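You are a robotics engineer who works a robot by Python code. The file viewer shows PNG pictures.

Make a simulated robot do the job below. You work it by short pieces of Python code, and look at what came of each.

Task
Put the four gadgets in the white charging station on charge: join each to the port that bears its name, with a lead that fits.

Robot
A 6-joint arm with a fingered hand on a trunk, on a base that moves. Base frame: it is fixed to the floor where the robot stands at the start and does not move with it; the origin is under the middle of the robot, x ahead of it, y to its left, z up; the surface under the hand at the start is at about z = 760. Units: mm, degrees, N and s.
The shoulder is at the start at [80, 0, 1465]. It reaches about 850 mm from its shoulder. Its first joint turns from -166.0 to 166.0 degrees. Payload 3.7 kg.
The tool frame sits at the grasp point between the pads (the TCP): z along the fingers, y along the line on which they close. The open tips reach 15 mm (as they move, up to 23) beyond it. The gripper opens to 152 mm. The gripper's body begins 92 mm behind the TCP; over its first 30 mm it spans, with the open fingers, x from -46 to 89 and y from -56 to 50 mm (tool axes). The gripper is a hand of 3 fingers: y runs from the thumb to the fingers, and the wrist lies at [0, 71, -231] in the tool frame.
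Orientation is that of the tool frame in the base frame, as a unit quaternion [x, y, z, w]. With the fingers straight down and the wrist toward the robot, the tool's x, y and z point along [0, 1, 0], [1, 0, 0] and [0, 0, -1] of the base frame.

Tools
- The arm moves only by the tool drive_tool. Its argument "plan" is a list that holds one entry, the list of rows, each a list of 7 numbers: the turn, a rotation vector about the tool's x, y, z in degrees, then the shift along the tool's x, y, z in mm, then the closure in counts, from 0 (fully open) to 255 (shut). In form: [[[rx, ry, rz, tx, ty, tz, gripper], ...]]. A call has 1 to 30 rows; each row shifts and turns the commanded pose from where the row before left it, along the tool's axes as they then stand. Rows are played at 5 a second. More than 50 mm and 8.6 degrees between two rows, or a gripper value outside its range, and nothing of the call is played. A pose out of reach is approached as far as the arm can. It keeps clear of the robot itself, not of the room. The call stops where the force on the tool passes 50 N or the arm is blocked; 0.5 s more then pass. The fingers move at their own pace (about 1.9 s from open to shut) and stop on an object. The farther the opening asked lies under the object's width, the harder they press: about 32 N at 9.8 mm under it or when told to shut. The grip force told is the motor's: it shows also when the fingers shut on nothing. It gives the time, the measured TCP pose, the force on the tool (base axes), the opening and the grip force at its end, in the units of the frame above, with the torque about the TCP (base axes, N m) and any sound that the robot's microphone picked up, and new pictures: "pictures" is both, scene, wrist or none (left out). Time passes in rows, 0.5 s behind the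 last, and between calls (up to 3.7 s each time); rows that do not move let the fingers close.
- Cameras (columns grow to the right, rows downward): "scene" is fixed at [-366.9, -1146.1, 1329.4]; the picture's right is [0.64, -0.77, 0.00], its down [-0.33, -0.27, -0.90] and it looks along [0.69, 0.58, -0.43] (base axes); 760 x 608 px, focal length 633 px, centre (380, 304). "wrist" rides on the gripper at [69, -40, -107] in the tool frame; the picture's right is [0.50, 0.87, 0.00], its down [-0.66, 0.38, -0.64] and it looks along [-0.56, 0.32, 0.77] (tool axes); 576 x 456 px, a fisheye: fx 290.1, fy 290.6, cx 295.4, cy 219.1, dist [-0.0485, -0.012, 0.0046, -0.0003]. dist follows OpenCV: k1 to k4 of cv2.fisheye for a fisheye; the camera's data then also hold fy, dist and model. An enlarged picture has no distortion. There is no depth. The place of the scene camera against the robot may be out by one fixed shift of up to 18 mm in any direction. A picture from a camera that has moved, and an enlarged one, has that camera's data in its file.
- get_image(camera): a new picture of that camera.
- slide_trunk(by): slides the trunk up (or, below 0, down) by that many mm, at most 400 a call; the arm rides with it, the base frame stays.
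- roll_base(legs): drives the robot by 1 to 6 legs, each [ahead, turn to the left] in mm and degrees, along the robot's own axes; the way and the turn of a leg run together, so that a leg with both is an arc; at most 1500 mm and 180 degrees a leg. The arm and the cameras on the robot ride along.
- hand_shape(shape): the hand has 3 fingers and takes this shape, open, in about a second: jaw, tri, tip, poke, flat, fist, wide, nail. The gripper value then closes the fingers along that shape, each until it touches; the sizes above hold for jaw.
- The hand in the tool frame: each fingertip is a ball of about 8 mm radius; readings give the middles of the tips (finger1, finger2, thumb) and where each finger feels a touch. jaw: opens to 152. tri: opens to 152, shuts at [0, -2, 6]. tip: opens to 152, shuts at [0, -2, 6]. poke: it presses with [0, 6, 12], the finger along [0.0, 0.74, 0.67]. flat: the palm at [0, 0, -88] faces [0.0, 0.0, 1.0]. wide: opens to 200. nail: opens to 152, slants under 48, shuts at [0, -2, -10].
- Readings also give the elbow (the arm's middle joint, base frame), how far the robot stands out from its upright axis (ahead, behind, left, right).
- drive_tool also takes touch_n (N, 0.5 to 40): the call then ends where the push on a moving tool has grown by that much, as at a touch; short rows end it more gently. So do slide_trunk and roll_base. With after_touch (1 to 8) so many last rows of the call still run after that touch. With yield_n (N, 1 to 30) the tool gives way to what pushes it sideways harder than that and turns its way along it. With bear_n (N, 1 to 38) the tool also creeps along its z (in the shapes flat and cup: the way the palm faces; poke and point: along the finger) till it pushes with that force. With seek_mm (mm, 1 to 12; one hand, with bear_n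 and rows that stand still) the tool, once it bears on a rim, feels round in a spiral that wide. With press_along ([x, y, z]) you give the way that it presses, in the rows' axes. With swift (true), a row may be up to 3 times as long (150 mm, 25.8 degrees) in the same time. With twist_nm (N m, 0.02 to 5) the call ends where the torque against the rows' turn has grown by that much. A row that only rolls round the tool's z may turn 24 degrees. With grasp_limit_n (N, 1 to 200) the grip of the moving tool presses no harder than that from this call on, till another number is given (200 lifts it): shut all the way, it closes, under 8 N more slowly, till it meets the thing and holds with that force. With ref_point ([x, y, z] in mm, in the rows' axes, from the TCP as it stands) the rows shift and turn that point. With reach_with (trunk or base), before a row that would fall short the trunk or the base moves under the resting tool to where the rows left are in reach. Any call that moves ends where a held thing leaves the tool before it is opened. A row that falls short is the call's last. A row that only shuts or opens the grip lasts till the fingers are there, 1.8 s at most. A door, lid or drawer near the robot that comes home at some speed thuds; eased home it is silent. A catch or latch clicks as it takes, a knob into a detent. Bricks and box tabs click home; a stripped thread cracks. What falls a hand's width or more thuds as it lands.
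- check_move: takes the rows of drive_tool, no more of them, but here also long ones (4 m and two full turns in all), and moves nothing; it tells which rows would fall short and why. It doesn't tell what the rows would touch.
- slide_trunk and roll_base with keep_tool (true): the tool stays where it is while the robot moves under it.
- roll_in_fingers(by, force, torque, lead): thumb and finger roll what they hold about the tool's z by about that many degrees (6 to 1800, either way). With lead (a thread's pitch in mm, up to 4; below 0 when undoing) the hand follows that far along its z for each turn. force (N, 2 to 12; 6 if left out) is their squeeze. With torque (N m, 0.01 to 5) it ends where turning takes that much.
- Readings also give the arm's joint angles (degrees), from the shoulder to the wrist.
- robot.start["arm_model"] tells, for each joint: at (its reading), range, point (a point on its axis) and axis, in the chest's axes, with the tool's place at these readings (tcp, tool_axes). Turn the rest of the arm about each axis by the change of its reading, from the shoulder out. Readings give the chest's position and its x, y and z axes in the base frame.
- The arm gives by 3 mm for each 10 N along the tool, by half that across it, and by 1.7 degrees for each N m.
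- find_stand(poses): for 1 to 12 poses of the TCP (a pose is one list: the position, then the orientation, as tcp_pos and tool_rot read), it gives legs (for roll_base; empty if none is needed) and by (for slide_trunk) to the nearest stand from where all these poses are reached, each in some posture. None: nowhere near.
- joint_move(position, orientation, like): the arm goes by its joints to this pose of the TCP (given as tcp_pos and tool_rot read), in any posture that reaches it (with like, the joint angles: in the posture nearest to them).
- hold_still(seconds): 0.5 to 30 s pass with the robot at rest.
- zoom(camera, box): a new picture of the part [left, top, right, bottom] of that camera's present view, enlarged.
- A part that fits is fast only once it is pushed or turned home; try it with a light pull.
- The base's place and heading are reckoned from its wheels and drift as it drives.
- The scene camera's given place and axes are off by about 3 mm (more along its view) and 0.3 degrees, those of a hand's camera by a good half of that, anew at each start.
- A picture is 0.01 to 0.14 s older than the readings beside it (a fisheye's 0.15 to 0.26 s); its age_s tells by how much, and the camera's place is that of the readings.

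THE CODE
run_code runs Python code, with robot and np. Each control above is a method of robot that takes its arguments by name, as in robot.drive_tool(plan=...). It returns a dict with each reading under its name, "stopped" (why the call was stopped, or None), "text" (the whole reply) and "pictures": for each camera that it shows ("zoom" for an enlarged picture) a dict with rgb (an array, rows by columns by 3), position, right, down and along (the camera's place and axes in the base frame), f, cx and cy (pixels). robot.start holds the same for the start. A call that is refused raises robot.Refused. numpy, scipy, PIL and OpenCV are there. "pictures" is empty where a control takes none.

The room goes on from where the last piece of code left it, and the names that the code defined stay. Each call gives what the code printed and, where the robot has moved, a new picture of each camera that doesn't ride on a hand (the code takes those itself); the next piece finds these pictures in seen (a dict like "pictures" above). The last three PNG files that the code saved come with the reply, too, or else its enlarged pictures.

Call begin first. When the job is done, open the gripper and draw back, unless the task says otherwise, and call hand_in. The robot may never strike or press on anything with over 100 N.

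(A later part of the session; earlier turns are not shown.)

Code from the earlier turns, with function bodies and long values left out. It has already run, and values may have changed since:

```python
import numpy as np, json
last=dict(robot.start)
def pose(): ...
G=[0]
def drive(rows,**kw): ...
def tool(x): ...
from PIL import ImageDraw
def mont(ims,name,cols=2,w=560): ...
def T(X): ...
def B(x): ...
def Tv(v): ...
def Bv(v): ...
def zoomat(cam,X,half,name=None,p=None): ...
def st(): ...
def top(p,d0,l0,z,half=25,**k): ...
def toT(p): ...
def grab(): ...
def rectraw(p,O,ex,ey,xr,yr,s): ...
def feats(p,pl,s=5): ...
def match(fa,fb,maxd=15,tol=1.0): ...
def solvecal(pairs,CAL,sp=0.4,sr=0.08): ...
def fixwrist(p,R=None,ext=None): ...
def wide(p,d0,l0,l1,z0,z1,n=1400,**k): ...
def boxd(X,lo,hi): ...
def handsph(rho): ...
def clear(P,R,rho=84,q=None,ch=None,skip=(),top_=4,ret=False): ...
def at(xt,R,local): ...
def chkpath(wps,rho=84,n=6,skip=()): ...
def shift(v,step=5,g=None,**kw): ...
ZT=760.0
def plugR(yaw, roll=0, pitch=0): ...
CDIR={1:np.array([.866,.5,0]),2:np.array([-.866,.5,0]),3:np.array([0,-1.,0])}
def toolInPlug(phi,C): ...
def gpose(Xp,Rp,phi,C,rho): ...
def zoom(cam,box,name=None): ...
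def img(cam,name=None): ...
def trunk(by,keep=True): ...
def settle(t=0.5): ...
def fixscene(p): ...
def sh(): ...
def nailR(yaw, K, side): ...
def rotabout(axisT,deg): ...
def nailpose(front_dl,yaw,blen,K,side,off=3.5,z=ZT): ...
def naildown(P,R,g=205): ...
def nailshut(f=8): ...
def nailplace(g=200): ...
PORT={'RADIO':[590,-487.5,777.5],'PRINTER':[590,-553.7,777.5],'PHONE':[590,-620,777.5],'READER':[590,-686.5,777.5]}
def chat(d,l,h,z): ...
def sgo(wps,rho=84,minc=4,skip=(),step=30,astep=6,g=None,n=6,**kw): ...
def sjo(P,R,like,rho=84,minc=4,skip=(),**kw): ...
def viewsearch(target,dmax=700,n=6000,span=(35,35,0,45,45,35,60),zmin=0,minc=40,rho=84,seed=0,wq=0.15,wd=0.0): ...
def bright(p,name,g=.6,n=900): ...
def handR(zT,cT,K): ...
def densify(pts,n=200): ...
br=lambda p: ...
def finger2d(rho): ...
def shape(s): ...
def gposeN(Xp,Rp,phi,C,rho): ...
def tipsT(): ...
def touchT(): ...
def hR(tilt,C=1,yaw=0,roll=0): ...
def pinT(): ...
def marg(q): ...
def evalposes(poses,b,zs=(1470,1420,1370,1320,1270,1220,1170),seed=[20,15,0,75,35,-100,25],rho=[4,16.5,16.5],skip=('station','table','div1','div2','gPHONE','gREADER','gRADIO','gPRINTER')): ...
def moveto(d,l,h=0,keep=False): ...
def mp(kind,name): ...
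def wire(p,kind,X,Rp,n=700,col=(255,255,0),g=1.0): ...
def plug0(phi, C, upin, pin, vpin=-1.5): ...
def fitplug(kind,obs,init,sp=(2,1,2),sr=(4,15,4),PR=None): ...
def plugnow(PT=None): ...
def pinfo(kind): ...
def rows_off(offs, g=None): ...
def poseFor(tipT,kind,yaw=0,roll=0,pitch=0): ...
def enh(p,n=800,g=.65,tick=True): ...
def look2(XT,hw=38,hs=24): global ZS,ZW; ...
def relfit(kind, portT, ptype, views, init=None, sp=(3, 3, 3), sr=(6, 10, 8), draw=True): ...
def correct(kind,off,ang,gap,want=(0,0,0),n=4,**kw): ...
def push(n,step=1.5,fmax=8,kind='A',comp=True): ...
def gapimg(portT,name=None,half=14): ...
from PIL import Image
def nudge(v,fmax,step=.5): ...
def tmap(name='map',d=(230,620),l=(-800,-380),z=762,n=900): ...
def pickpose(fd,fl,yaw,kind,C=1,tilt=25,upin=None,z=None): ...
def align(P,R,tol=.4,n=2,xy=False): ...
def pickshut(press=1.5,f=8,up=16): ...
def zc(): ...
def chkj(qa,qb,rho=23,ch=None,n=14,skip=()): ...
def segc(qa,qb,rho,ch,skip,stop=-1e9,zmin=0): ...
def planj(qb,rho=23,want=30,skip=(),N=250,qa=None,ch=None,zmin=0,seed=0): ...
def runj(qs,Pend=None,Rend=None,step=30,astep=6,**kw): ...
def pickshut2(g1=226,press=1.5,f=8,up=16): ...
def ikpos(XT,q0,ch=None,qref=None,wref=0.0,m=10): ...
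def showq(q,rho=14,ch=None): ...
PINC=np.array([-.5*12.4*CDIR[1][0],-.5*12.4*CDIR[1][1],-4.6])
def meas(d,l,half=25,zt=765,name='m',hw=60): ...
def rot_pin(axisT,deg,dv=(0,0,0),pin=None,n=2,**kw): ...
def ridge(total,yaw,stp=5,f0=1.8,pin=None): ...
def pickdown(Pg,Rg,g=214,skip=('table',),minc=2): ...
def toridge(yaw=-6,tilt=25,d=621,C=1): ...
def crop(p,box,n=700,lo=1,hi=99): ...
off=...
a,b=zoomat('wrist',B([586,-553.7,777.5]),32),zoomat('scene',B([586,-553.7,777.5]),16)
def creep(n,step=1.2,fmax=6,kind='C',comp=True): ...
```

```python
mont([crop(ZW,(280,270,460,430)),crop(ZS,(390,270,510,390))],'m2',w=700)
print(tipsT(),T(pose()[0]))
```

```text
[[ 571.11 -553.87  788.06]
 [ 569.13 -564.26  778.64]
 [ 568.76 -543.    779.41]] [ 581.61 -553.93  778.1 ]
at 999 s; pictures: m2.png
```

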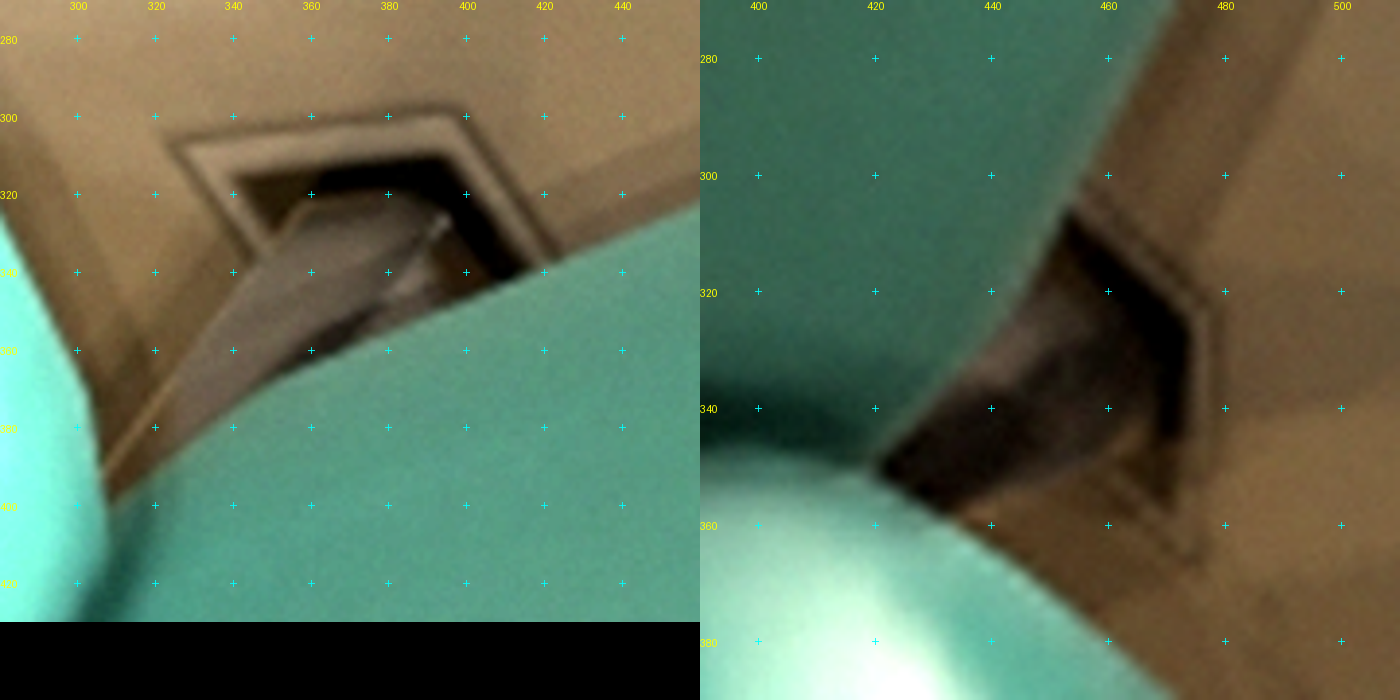

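```python
nudge([-1.2,0,1.2],10);nudge([0,0,1.2],10);nudge([0,0,1.0],10)
a=zoomat('scene',B([580,-553.7,777.5]),16)
creep(4,fmax=6)
b=zoomat('scene',B([580,-553.7,777.5]),16);mont([enh(a),enh(b)],'m',w=700)
```

```text
[ 581.87 -554.25  780.4 ] F [-3.23  0.99 -0.72] w 7.0 gf 10.1 [array([ 574.37, -555.36,  782.19]), array([ 572.85, -559.54,  778.97]), array([ 572.31, -549.1 ,  778.53])] None [] []
[ 581.48 -554.86  781.6 ] F [-3.37  0.67 -1.61] w 6.9 gf 10.0 [array([ 574.21, -556.2 ,  782.99]), array([ 573.09, -559.21,  779.31]), array([ 572.59, -549.53,  778.93])] None [] []
[ 582.13 -555.34  781.9 ] F [-3.54 -0.37 -2.78] w 6.9 gf 9.9 [array([ 574.42, -555.15,  783.94]), array([ 574.34, -559.54,  779.81]), array([ 574.45, -549.65,  779.46])] None [] []
[ 592.6  -556.1   779.51] F [-4.79 -0.13 -2.26] w 7.0 gf 9.6 [[-1.9, -0.8, -7.0], [-9.0, 0.4, -6.2], [-3.0, -8.1, -5.8]] None
[ 592.81 -554.36  779.8 ] F [-5.6   0.   -1.64] w 7.2 gf 10.1 [[-2.0, -1.9, -8.4], [-9.5, 0.6, -6.2], [-3.7, -7.6, -6.2]] None
[ 592.69 -553.87  779.3 ] F [-7.49 -0.62 -0.99] w 7.2 gf 10.2 [[2.1, 1.1, -6.5], [-9.0, 0.6, -5.9], [-3.2, -8.0, -6.7]] None
at 1009 s; pictures: scene, m.png
```

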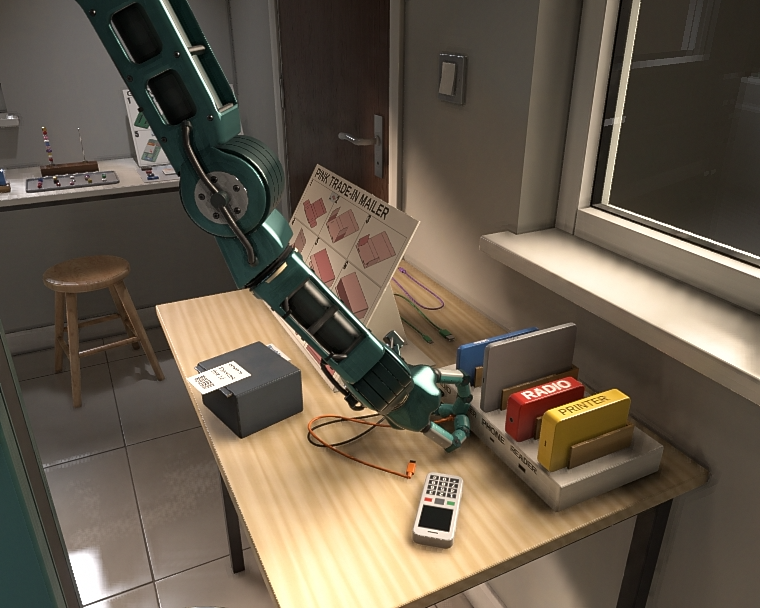

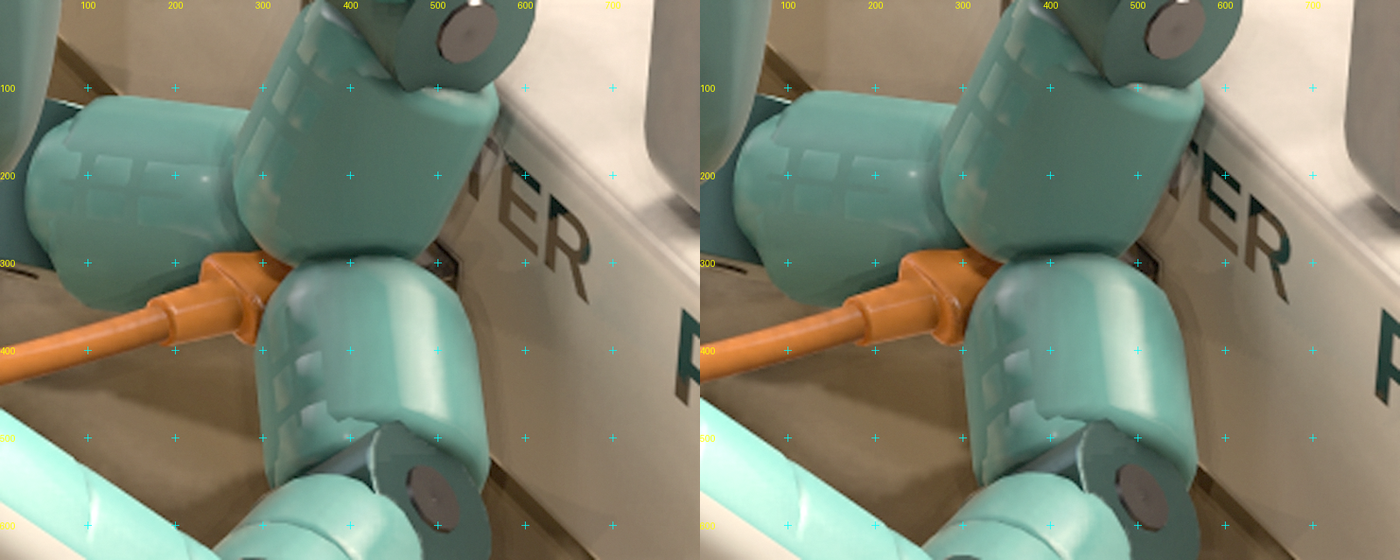

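```python
def unload(fx=-1.0,n=6,tol=.8):
    for i in range(n):
        F=Tv(last['mean force']);e=F-[fx,0,0]
        if np.abs(e).max()<tol: break
        nudge(np.clip(e*[.4,.35,.35],-1.5,1.5)*(np.abs(e)>tol*.6),20)
unload()
PB=(np.array(last['fingertips'][1])+np.array(last['fingertips'][2]))/2
for i in range(2):
    rot_pin([0,-1,0],3.5,pin=PB+[0,0,2]);settle();print(Tv(last['mean force']),T(tool(PB)));unload()
st();print(clear(*pose(),[14,14,14]),tipsT())
a=zoomat('scene',B([580,-553.7,777.5]),16);enh(a).save('a.png')
```

```text
[ 582.5 -553.2  781.8] F [-4.67  1.23  0.69] w 7.1 gf 9.9 [array([ 578.12, -554.12,  789.81]), array([ 572.93, -557.71,  778.19]), array([ 572.81, -548.21,  779.18])] None [] []
[ 582.55 -553.07  781.7 ] F [-3.86 -0.57 -0.23] w 7.2 gf 10.0 [array([ 578.03, -552.25,  790.84]), array([ 573.44, -558.86,  778.22]), array([ 572.56, -548.51,  780.07])] None [] []
[ 582.85 -553.26  781.5 ] F [-1.14  0.53 -0.16] w 6.9 gf 6.9 [array([ 580.96, -552.73,  792.53]), array([ 572.33, -558.36,  778.99]), array([ 572.9 , -547.02,  779.03])] None [] []
[ 0.36  0.53 -1.61] [ 569.61 -553.98  782.78]
[ 581.44 -553.78  783.2 ] F [ 0.4  -0.03 -0.83] w 6.8 gf 4.4 [None, array([ 572.55, -558.86,  779.31]), array([ 572.03, -549.07,  779.62])] None [] []
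[ 581.44 -553.78  783.2 ] F [ 0.76 -0.04 -0.48] w 6.8 gf 4.6 [None, array([ 572.09, -559.36,  779.48]), array([ 571.45, -548.45,  779.83])] None [] []
[ 580.33 -553.51  783.2 ] F [-0.92  0.1  -1.5 ] w 6.7 gf 4.2 [None, array([ 571.69, -558.26,  778.69]), array([ 571.69, -548.46,  780.39])] None [] []
[ 580.33 -553.51  783.3 ] F [-0.44  0.3  -1.57] w 6.8 gf 4.7 [None, array([ 571.49, -558.15,  779.87]), array([ 571.7 , -548.58,  779.26])] None [] []
[ 580.51 -553.65  783.1 ] F [-0.63  0.38 -1.14] w 6.9 gf 4.8 [None, array([ 572.21, -558.83,  779.85]), array([ 571.82, -548.24,  779.6 ])] None [] []
[ 580.47 -553.56  783.1 ] F [-0.06 -0.09 -0.86] w 6.9 gf 4.5 [None, array([ 572.96, -558.56,  779.83]), array([ 571.53, -549.2 ,  780.  ])] None [] []
[ 0.44 -0.12 -1.25] [ 568.91 -553.63  784.45]
[ 580.87 -553.49  784.9 ] F [-0.1  -0.23 -0.98] w 7.0 gf 4.6 [None, array([ 572.06, -558.36,  781.42]), array([ 571.72, -548.56,  781.55])] None [] []
[ 580.87 -553.49  784.9 ] F [ 0.24  0.15 -1.03] w 7.4 gf 4.7 [None, array([ 573.96, -558.32,  781.15]), array([ 570.56, -548.42,  781.31])] None [] []
[ 582.04 -553.41  783.6 ] F [-1.3   0.15 -1.21] w 7.6 gf 4.6 [None, array([ 572.96, -558.15,  780.06]), array([ 573.53, -548.1 ,  780.19])] None [] []
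[ 582.04 -553.41  783.6 ] F [-0.48 -0.1  -1.33] w 7.9 gf 4.5 [None, array([ 573.08, -558.21,  779.64]), array([ 571.96, -548.44,  780.86])] None [] []
[ 582.23 -552.12  785.4 ] F [-0.99 -0.05 -1.16] w 7.5 gf 4.8 [None, array([ 573.22, -557.76,  782.76]), array([ 573.88, -546.94,  781.88])] None [] []
[ 580.43 -552.26  783.6 ] F [-0.81  0.21 -0.63] w 7.6 gf 4.6 [None, array([ 570.71, -557.33,  779.71]), array([ 571.28, -546.18,  780.75])] None [] []
T [ 580.43 -552.26  783.6 ] zdir [ 0.88  0.01 -0.48] ydir [ 0.24 -0.88  0.42] F [-0.37 -0.16 -0.7 ] w 7.6 gf 4.6 q [33.3, 18.6, 0.0, 15.0, 72.0, -53.0, -47.8]
[(2.7, 'station', 'f1.0.0.3'), (6.1, 'table', 'f2.0.1.0'), (13.9, 'pA', 'f3.1.0.3'), (18.6, 'gPHONE', 'f1.0.1.0')] [[ 571.01 -551.85  793.66]
 [ 567.98 -563.77  782.11]
 [ 568.33 -541.04  783.16]]
at 1034 s; pictures: scene, a.png
```

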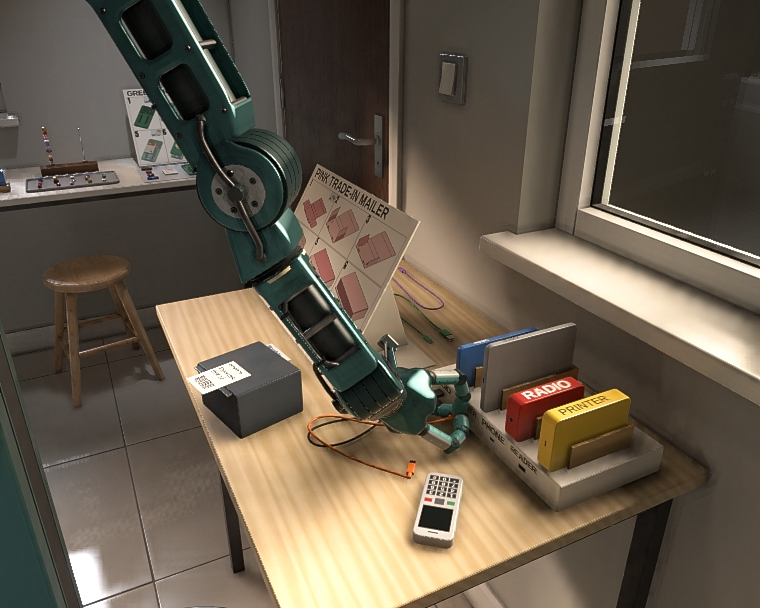

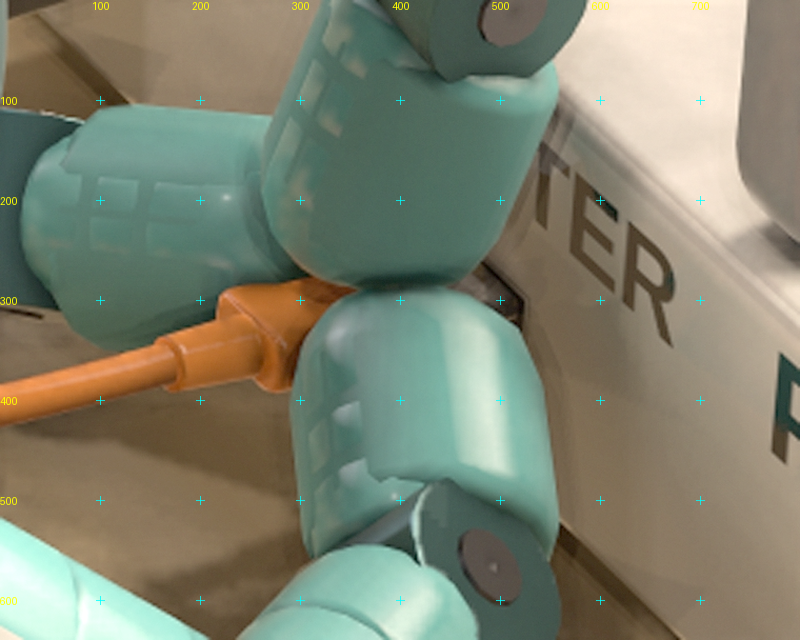

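```python
G[0]=234;drive([[0,0,0,0,0,0,234]]*2);settle();sh()
a=zoomat('scene',B([580,-553.7,777.5]),16)
shift([-16,0,0],step=2);settle();sh()
b=zoomat('scene',B([580,-553.7,777.5]),16);mont([enh(a),enh(b),enh(zoomat('wrist',B([575,-553.7,777.5]),50))],'m',w=600,cols=3)
```

```text
T [ 580.53 -552.22  783.7 ] F [0.31 0.13 0.31] w 11.3 gf 0.0 tips [[6.1, 3.3, -12.4], [-12.4, 6.7, -10.5], [0.1, -16.5, -10.0]] touch None
T [ 566.41 -552.48  783.  ] F [0.15 0.28 0.1 ] w 13.0 gf 0.0 tips [[11.4, 5.8, -12.0], [-12.4, 6.7, -10.5], [1.0, -14.4, -10.4]] touch None
at 1039 s; pictures: scene, m.png
```

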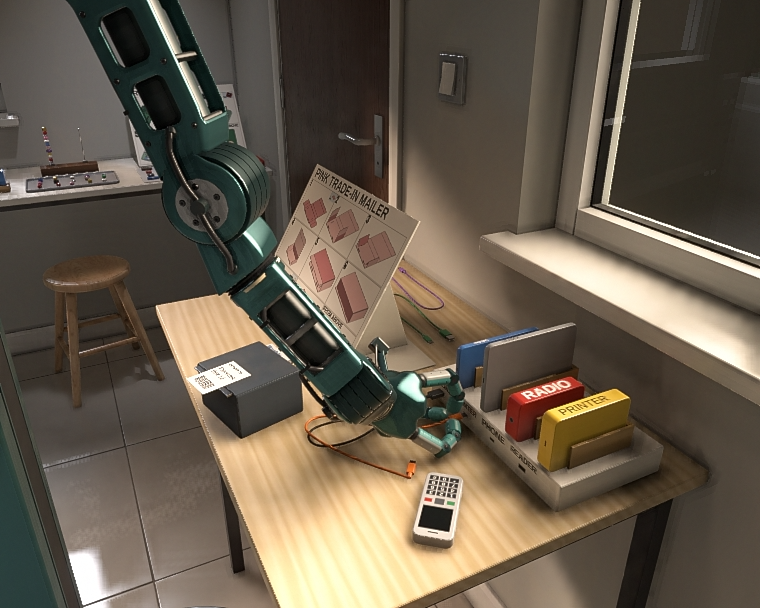

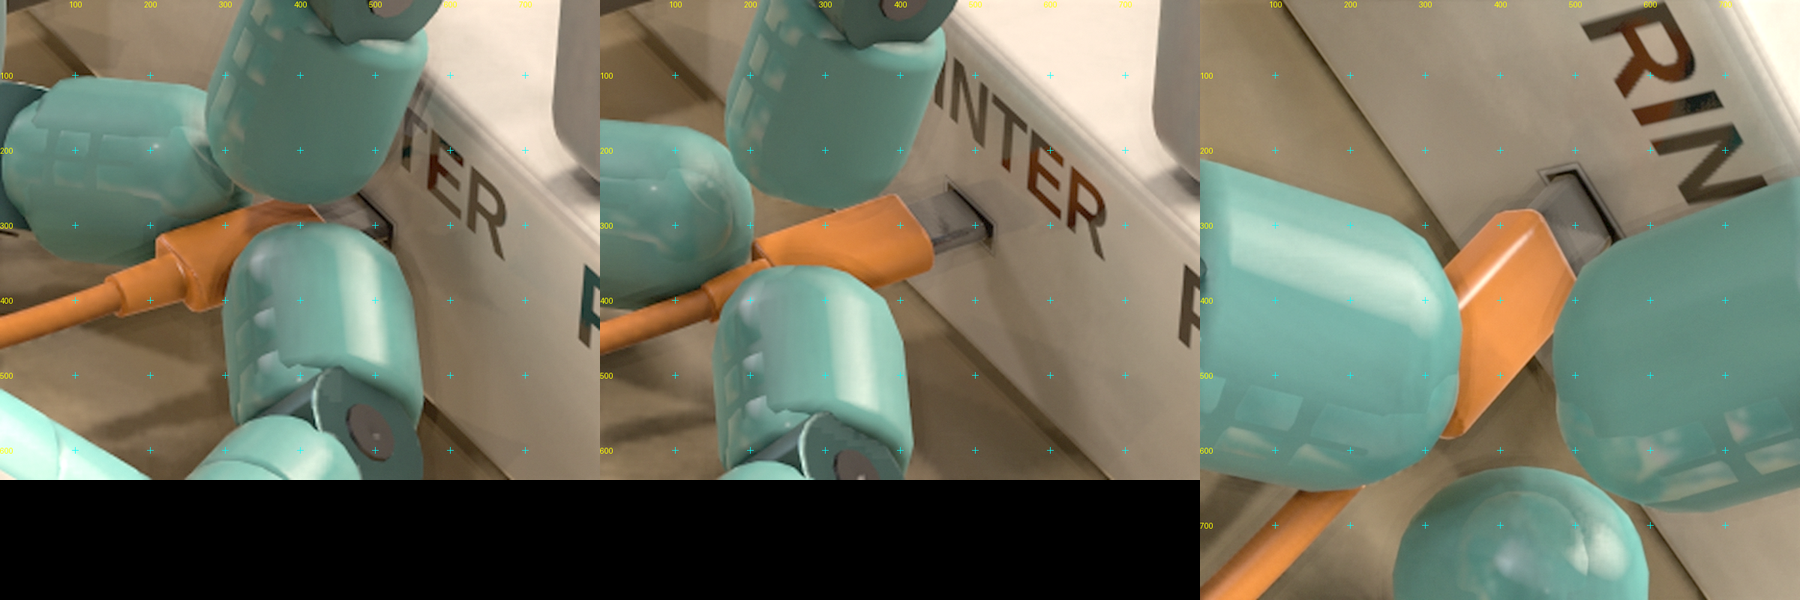

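```python
shift([-18,0,0],step=3);G[0]=222;drive([[0,0,0,0,0,0,222]]*2)
trunk(1400-zc());settle();st()
PBK=np.array([-.5*11.2*CDIR[1][0],-.5*11.2*CDIR[1][1],-10.2])
R_=hR(57);P_=at([545,-553.7,778.5],R_,PBK)
sgo([(P_,R_)],rho=18,step=3,astep=2,minc=0);align(P_,R_);sh()
G[0]=243;drive([[0,0,0,0,0,0,243]]*3,grasp_limit_n=3);settle();sh();print(tipsT())
look2([570,-553.7,777.5],50,16)
```

```text
trunk None 1401.6
T [ 547.91 -552.73  782.2 ] zdir [ 0.88  0.01 -0.48] ydir [ 0.24 -0.88  0.42] F [-0.52  0.43 -0.4 ] w 19.0 gf 0.1 q [37.8, -5.0, 0.0, 71.5, 54.0, -71.5, -16.6]
worst ((1.1, 'table', 'f3.0.1.0'), array([ 556.6 , -553.7 ,  777.64])) ikerr 0.0 q [ 34.57  -3.58   0.    72.68  49.64 -71.62  -9.45]
T [ 555.9  -554.21  778.1 ] F [-0.04  0.3   0.89] w 19.1 gf 0.1 tips [[15.4, 8.5, -10.1], [-15.0, 8.5, -10.3], [-0.2, -17.7, -9.7]] touch [None, [-40.6, 15.4, -11.1], None]
T [ 556.17 -554.31  777.9 ] F [ 0.65 -0.17  0.12] w 6.6 gf 0.0 tips [[10.4, 5.8, -10.0], [-9.8, 6.3, -9.8], [0.0, -11.9, -10.2]] touch None
[[ 554.31 -554.28  793.34]
 [ 545.05 -564.68  778.69]
 [ 544.37 -544.02  778.6 ]]
at 1049 s; pictures: scene, zw.png, zs.png
```

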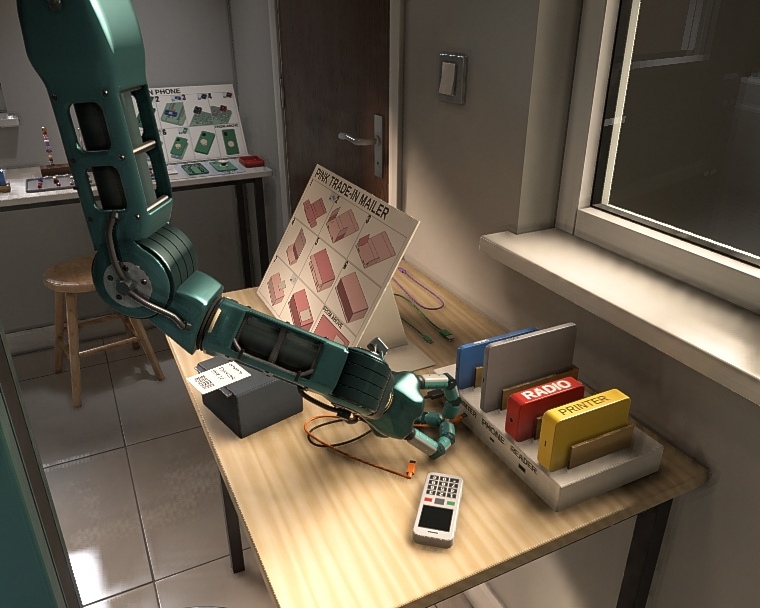

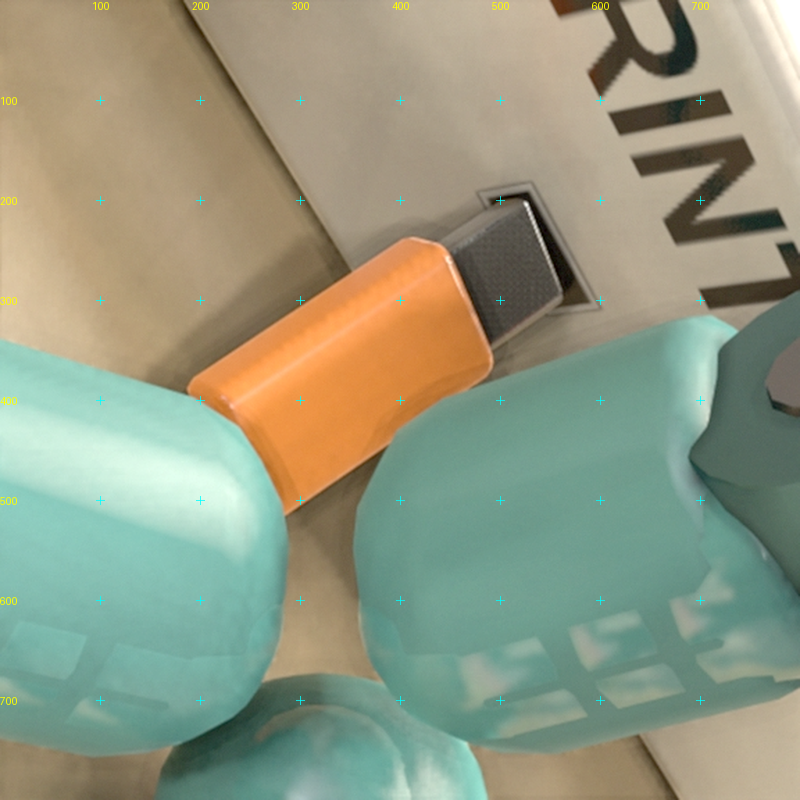

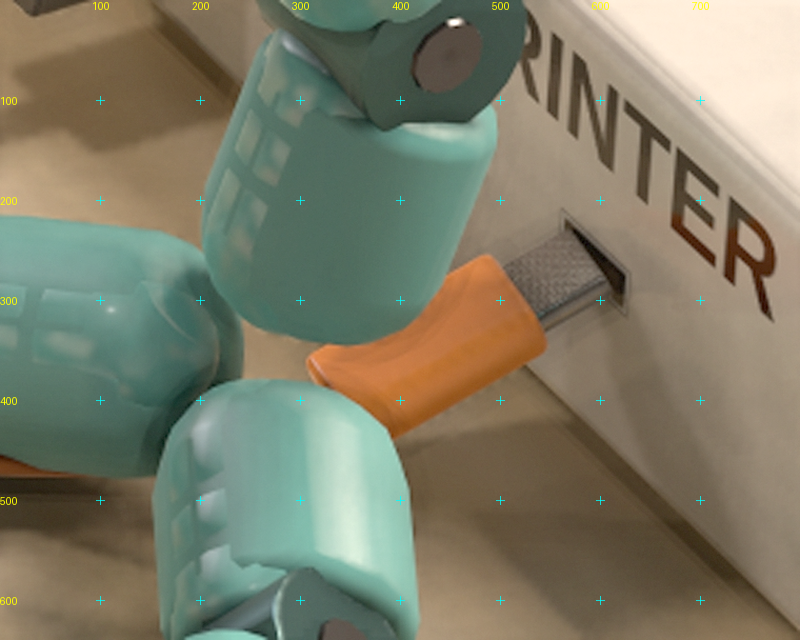

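```python
G[0]=212;drive([[0,0,0,0,0,0,212]]*2+rows_off([[0,0,4],[0,0,8],[0,0,12]],212));settle();sh()
look2([565,-550,775],60,24)
```

```text
T [ 556.15 -554.75  790.4 ] F [-0.14 -0.38  0.53] w 25.5 gf 0.0 tips [[19.0, 11.1, -9.5], [-19.3, 11.0, -10.0], [0.4, -20.5, -9.9]] touch None
at 1051 s; pictures: scene, zw.png, zs.png
```

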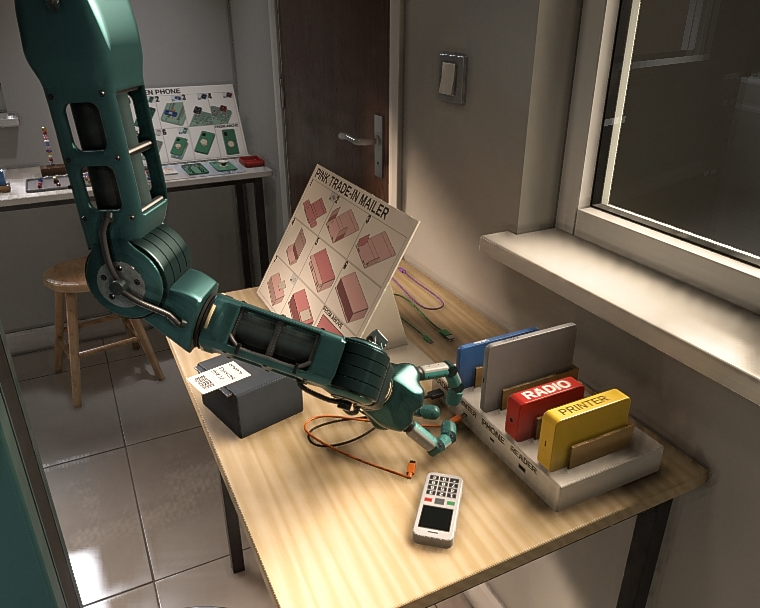

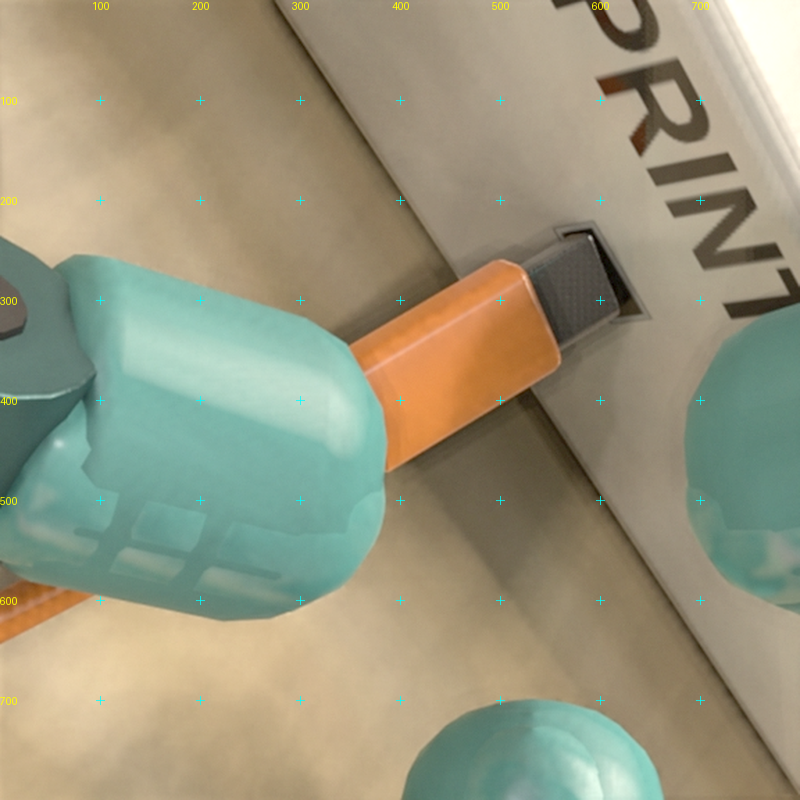

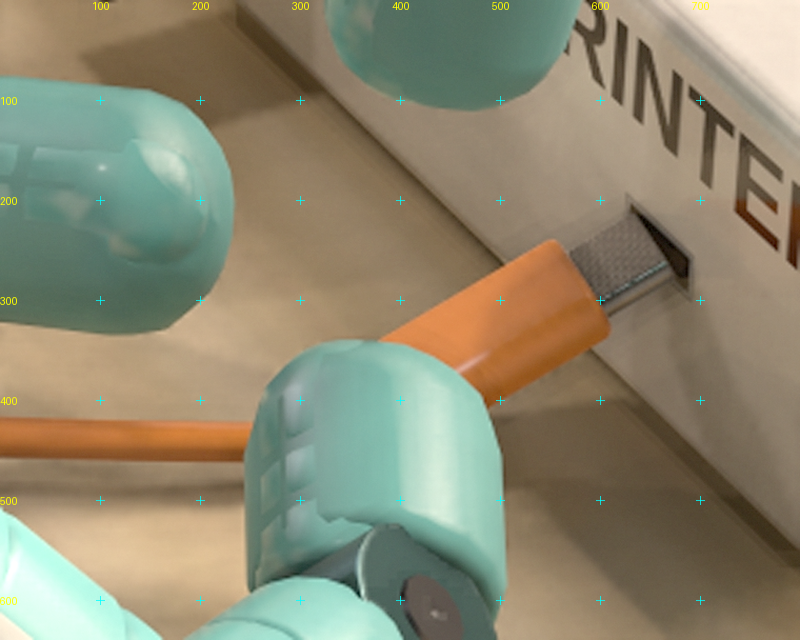

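```python
R_=hR(22,yaw=-15);sgo([(pose()[0]+Bv([-15,0,15]),pose()[1]),(at([505,-540,815],R_,PINC),R_)],rho=22,step=10,astep=4);settle()
G[0]=170;drive([[0,0,0,0,0,0,170]]*3);settle()
W=img('wrist');z=zoomat('wrist',B([530,-545,765]),130,None,W);mont([top(z,530,-545,765,60),W],'m',w=750);tmap()
```

```text
worst ((14.4, 'table', 'f2.0.1.0'), array([ 553.65, -554.75,  792.9 ])) ikerr 0.0 q [ 22.98  -1.84   0.    95.23  33.74 -97.61  49.09]
at 1056 s; pictures: scene, m.png, map.png
```

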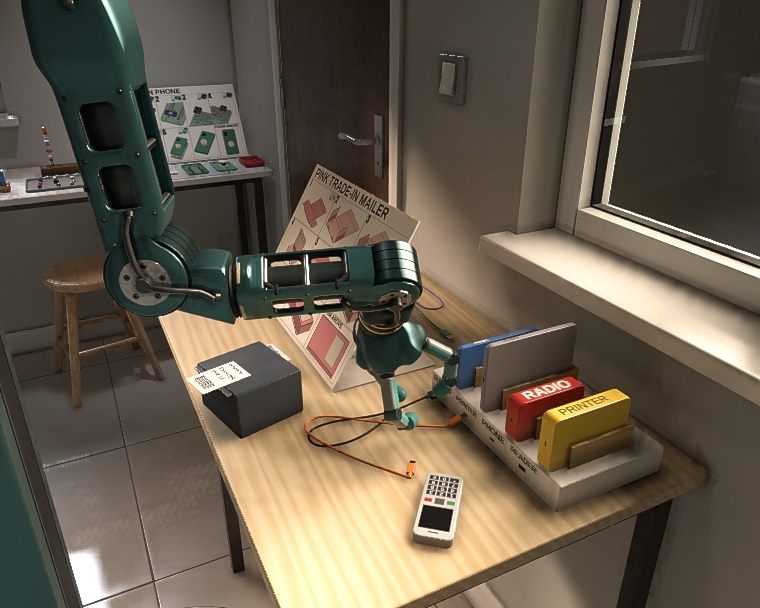

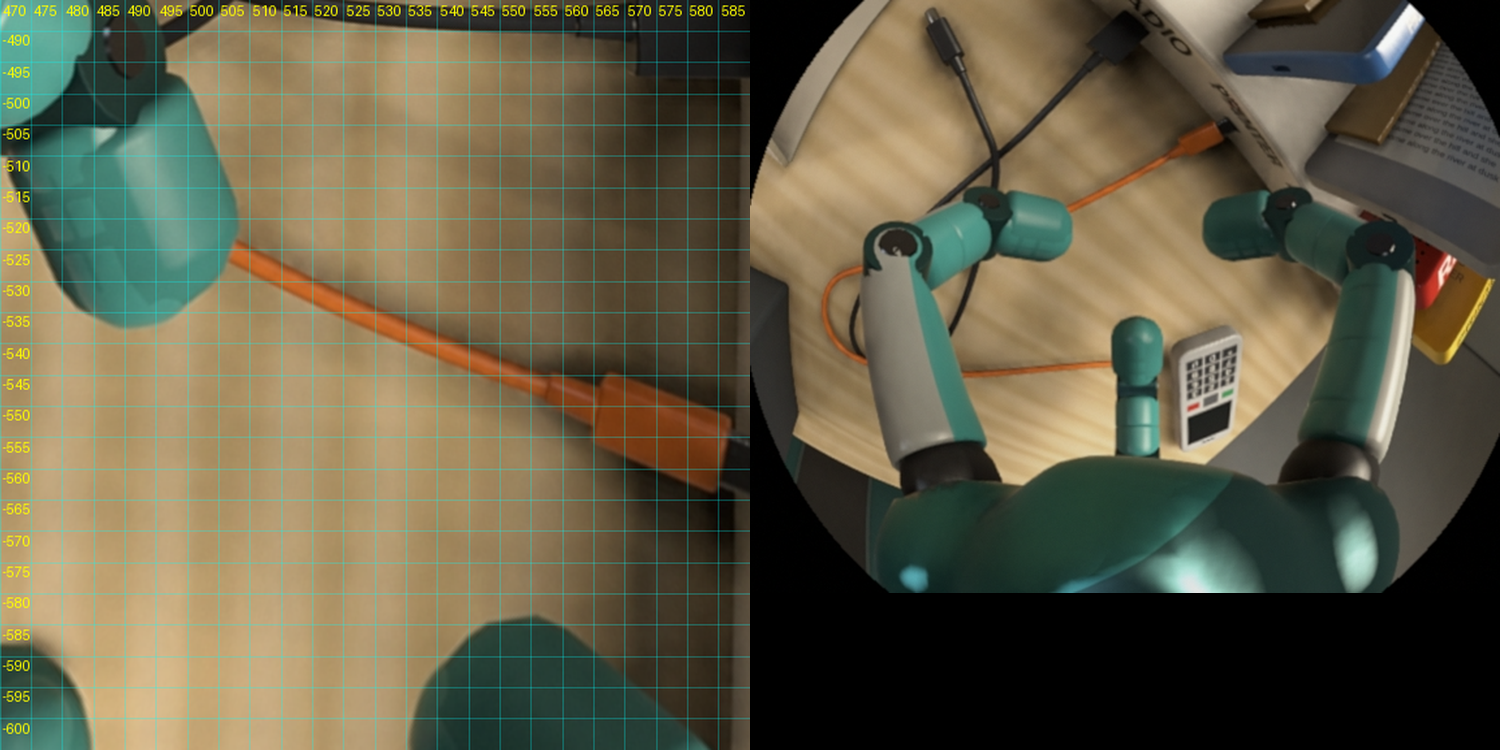

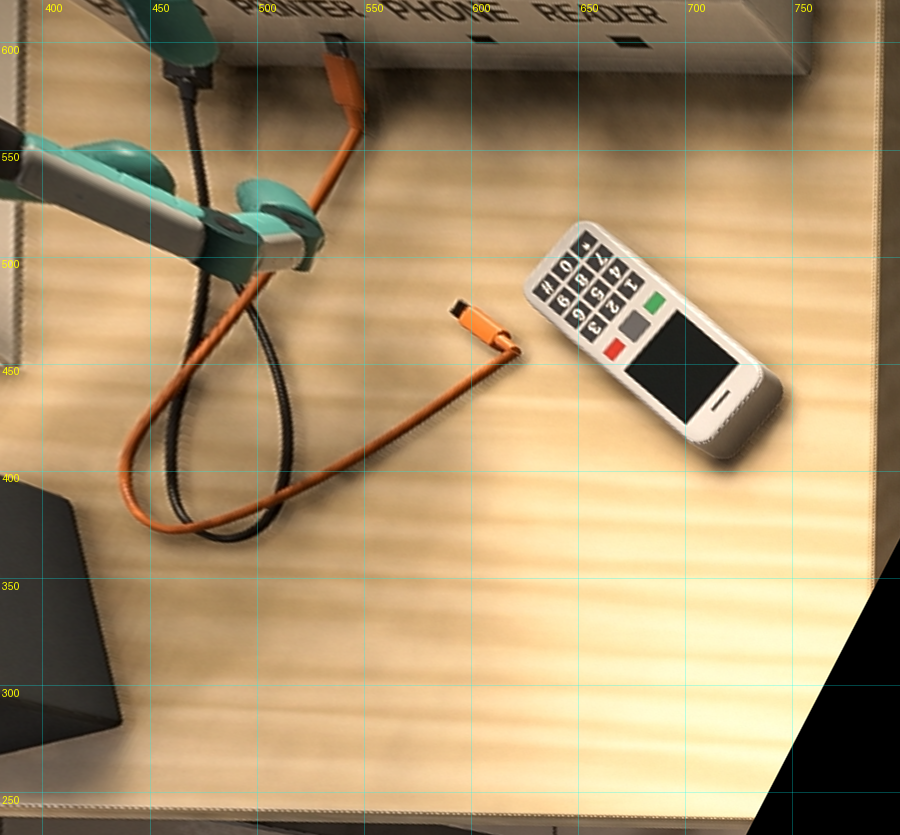

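```python
Rp=plugR(-23);Pg,Rg=gposeN(B([526,-534,ZT+2.5]),Rp,20,1,10)
a=pickdown(Pg,Rg,g=220);print(touchT())
b,c=pickshut2(g1=236,up=3,f=5)
shift([-48,-12,0],step=5);settle();sh()
mont([enh(a),enh(b),enh(zoomat('wrist',tool([0,0,-5]),110)),enh(zoomat('scene',tool([0,0,-5]),40))],'m',w=600)
```

```text
worst ((17.2, 'station', 'f1.0.1.0'), array([ 531.77, -536.45,  773.89])) ikerr 0.0 q [ 19.3    1.78   0.    82.91  34.05 -85.55  55.06]
STOP: stopped in row 8: the force on the tool changed by as much as was asked; the commanded pose now lies on the row's line, as far along as the tool got []
T [ 530.54 -536.82  763.9 ] F [0.04 0.3  2.1 ] w 20.4 gf 0.0 tips [[16.3, 8.7, -10.2], [-16.0, 9.9, -9.4], [0.2, -18.1, -9.8]] touch [None, [-21.8, 6.5, -1.7], [-5.4, -22.5, -2.4]]
err [-1.23 -0.37  4.01]
[None, array([ 510.1 , -546.22,  760.15]), array([ 522.39, -515.25,  760.83])]
STOP: stopped in row 3: the force on the tool changed by as much as was asked; the commanded pose now lies on the row's line, as far along as the tool got []
T [ 530.63 -537.76  761.1 ] F [0.25 0.03 0.48] w 11.8 gf 0.1 tips [[11.9, 7.2, -10.0], [-13.2, 6.9, -10.1], [0.1, -14.7, -10.2]] touch None
T [ 530.75 -538.04  761.5 ] F [ 0.61 -0.77  2.8 ] w 0.3 gf 5.0 tips [[4.8, 2.7, -8.7], [-7.1, 4.0, -10.2], [-0.3, -7.9, -9.8]] touch [None, [-6.0, 1.1, -5.8], None]
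T [ 530.8  -536.92  763.3 ] F [-0.14  0.18  0.28] w 0.3 gf 2.9 tips [[3.4, 1.9, -8.8], [-7.1, 4.0, -10.2], [-0.3, -7.9, -9.8]] touch None
T [ 483.59 -549.62  763.7 ] F [ 0.11 -0.09  0.24] w 0.3 gf 3.3 tips [[3.4, 1.9, -8.8], [-7.1, 4.0, -10.2], [-0.3, -7.9, -9.8]] touch None
at 1074 s; pictures: scene, m.png
```

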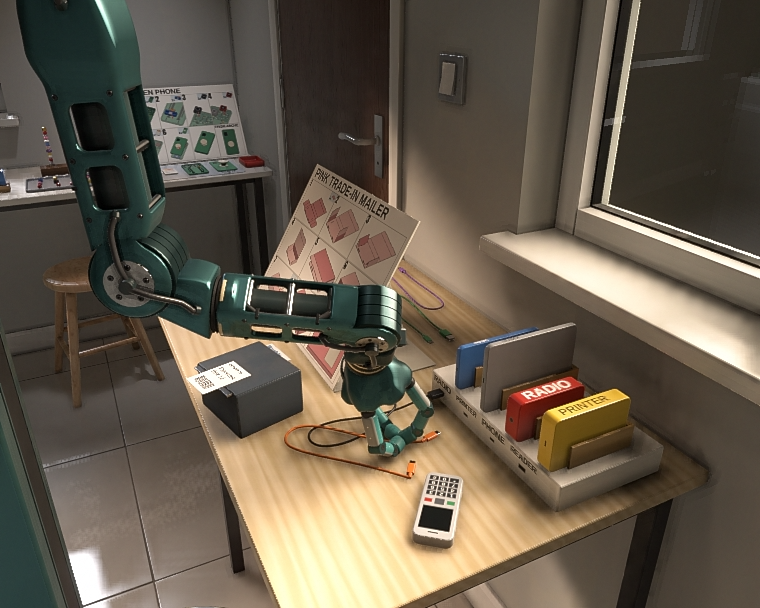

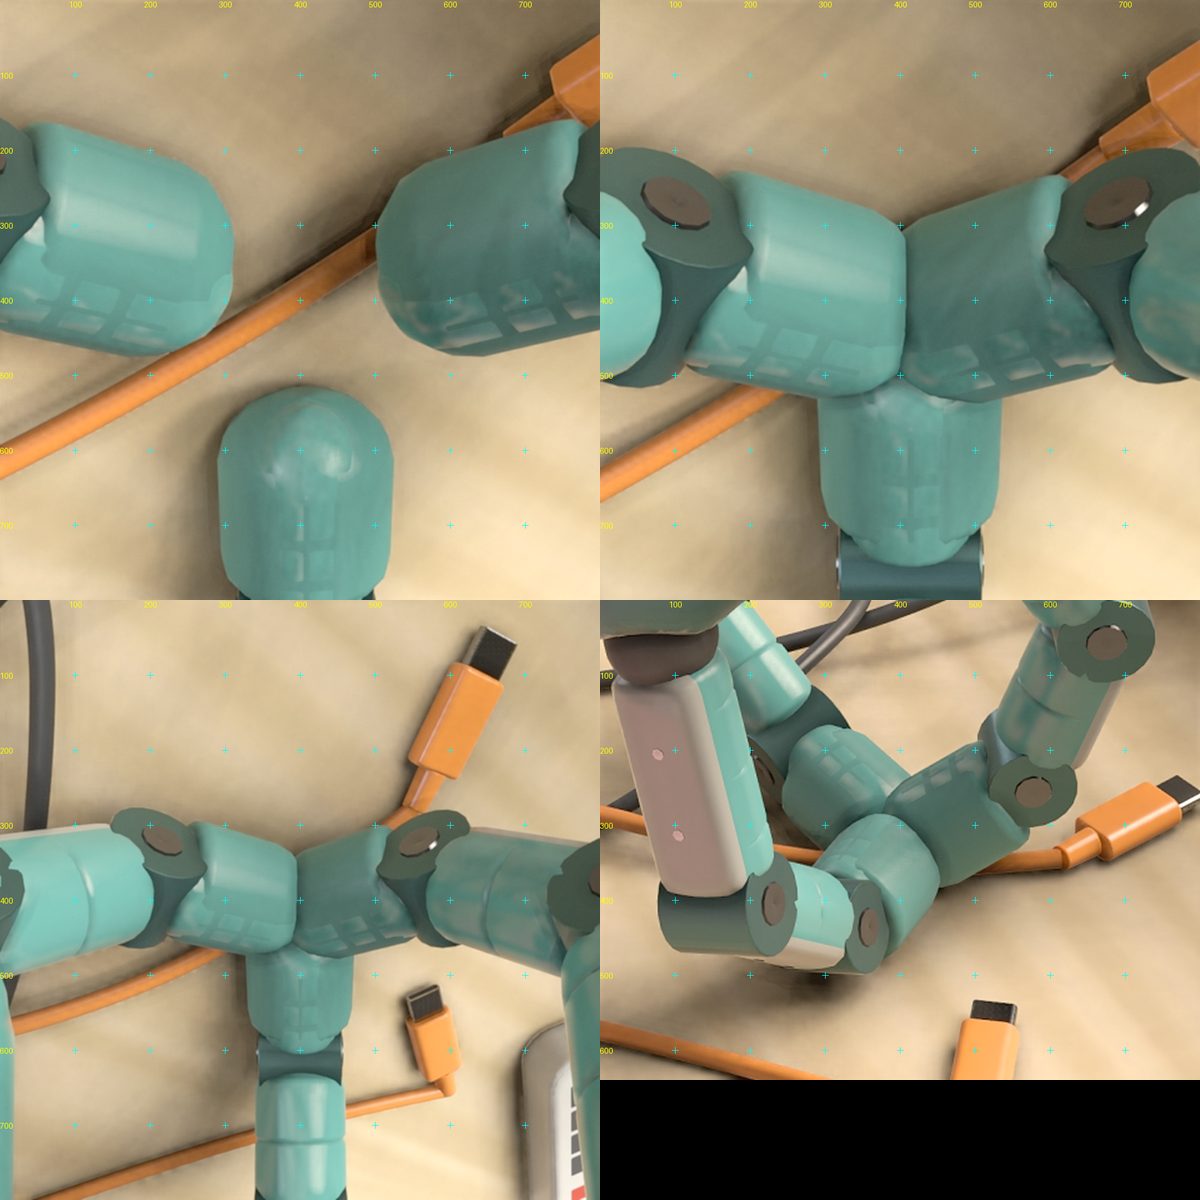

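```python
G[0]=212;drive([[0,0,0,0,0,0,212]]*3);shift([0,0,25],step=8)
Pg,Rg=pickpose(533,-553,10,'C',tilt=20,upin=-12.4);sgo([(Pg+[0,0,26],Rg)],rho=22,step=12,astep=5,skip=('table',));settle()
z=meas(528,-553)
```

```text
worst ((19.1, 'gPHONE', 'f1.1.1.0'), array([ 528.63, -553.77,  786.5 ])) ikerr 0.0 q [  25.16    9.13    0.     76.45   27.   -106.53   22.13]
at 1079 s; pictures: scene, m.png
```

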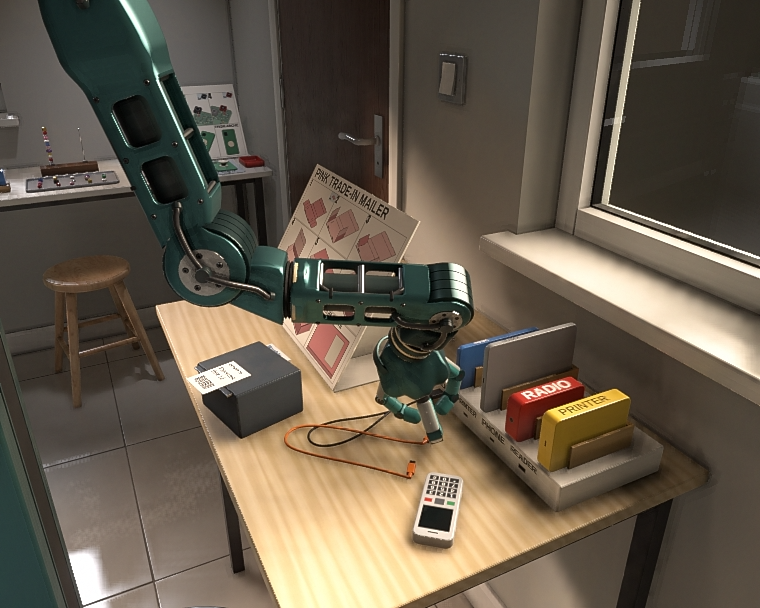

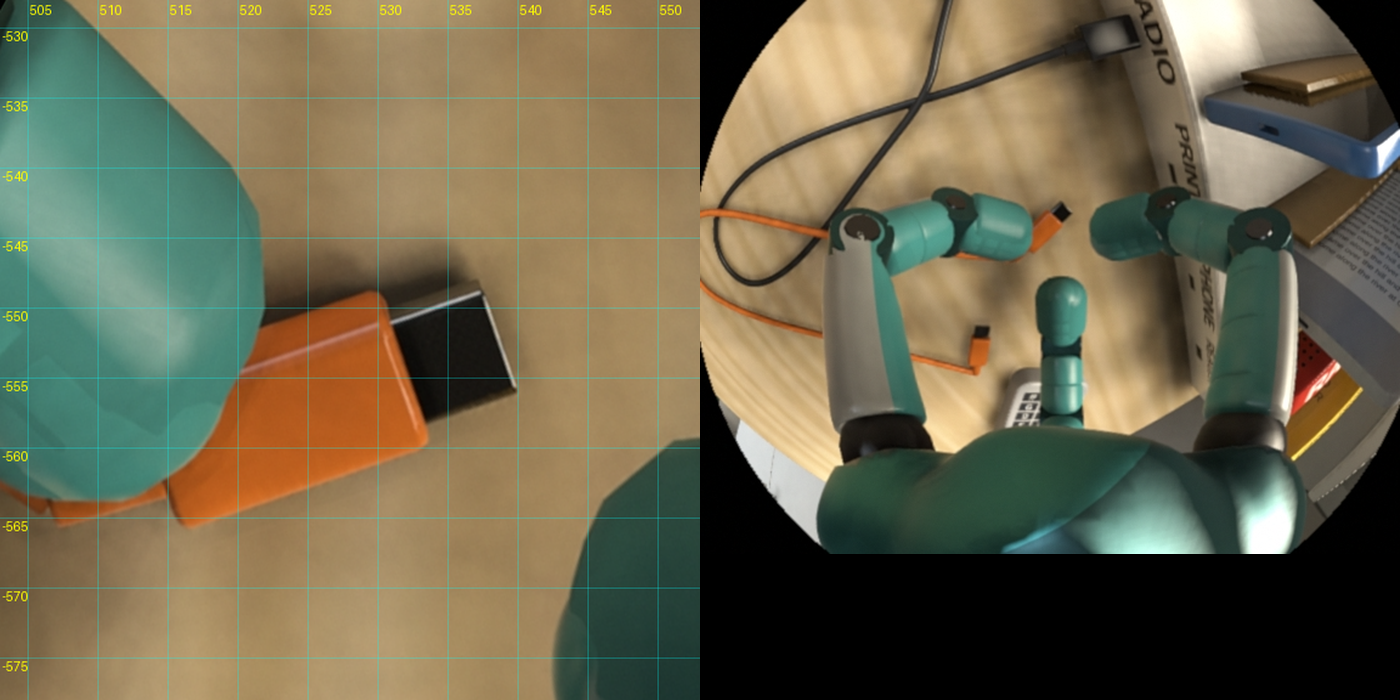

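```python
Pg,Rg=pickpose(532,-554.6,18,'C',tilt=20,upin=-12.4)
a=pickdown(Pg,Rg);print(touchT())
b,c=pickshut2(up=14,f=7)
mont([enh(a),enh(b),enh(c),enh(zoomat('scene',tool([0,0,-5]),20))],'m',w=600);print(touchT())
```

```text
worst ((18.9, 'gPHONE', 'f1.1.1.0'), array([ 527.78, -555.97,  774.5 ])) ikerr 0.0 q [  25.46   11.69    0.     70.26   23.4  -106.76   12.72]
STOP: stopped in row 6: the force on the tool changed by as much as was asked; the commanded pose now lies on the row's line, as far along as the tool got []
T [ 527.77 -557.65  761.9 ] F [0.18 0.26 0.42] w 25.4 gf 0.1 tips [[17.9, 10.6, -9.1], [-17.9, 10.1, -10.3], [-0.2, -21.6, -9.7]] touch [None, None, [-4.8, -24.4, -3.0]]
err [-0.01 -1.68  1.4 ]
[None, None, array([ 506.37, -544.95,  759.06])]
STOP: stopped in row 3: the force on the tool changed by as much as was asked; the commanded pose now lies on the row's line, as far along as the tool got []
T [ 527.73 -557.56  761.4 ] F [-0.08  0.02  0.39] w 16.4 gf 0.0 tips [[14.6, 8.0, -10.2], [-14.0, 7.9, -10.0], [-0.2, -17.2, -9.7]] touch None
T [ 526.93 -557.47  761.5 ] F [ 0.22 -0.36  1.95] w 8.3 gf 5.4 tips [[9.3, 5.1, -10.2], [-10.1, 7.4, -9.7], [-0.2, -10.9, -10.5]] touch [[2.6, 3.5, -2.4], [-10.6, 1.1, -3.7], [-3.7, -8.0, -4.6]]
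T [ 529.04 -557.3   776.  ] F [ 0.12 -0.05  0.1 ] w 8.1 gf 7.1 tips [[9.3, 5.1, -10.2], [-10.7, 5.5, -10.1], [-0.2, -10.9, -10.5]] touch [[4.5, 3.8, -3.2], [-8.0, 0.3, -5.1], [-5.2, -6.4, -5.1]]
[array([ 533.49, -556.92,  781.  ]), array([ 522.65, -563.87,  778.48]), array([ 519.59, -557.29,  778.14])]
at 1094 s; pictures: scene, m.png
```

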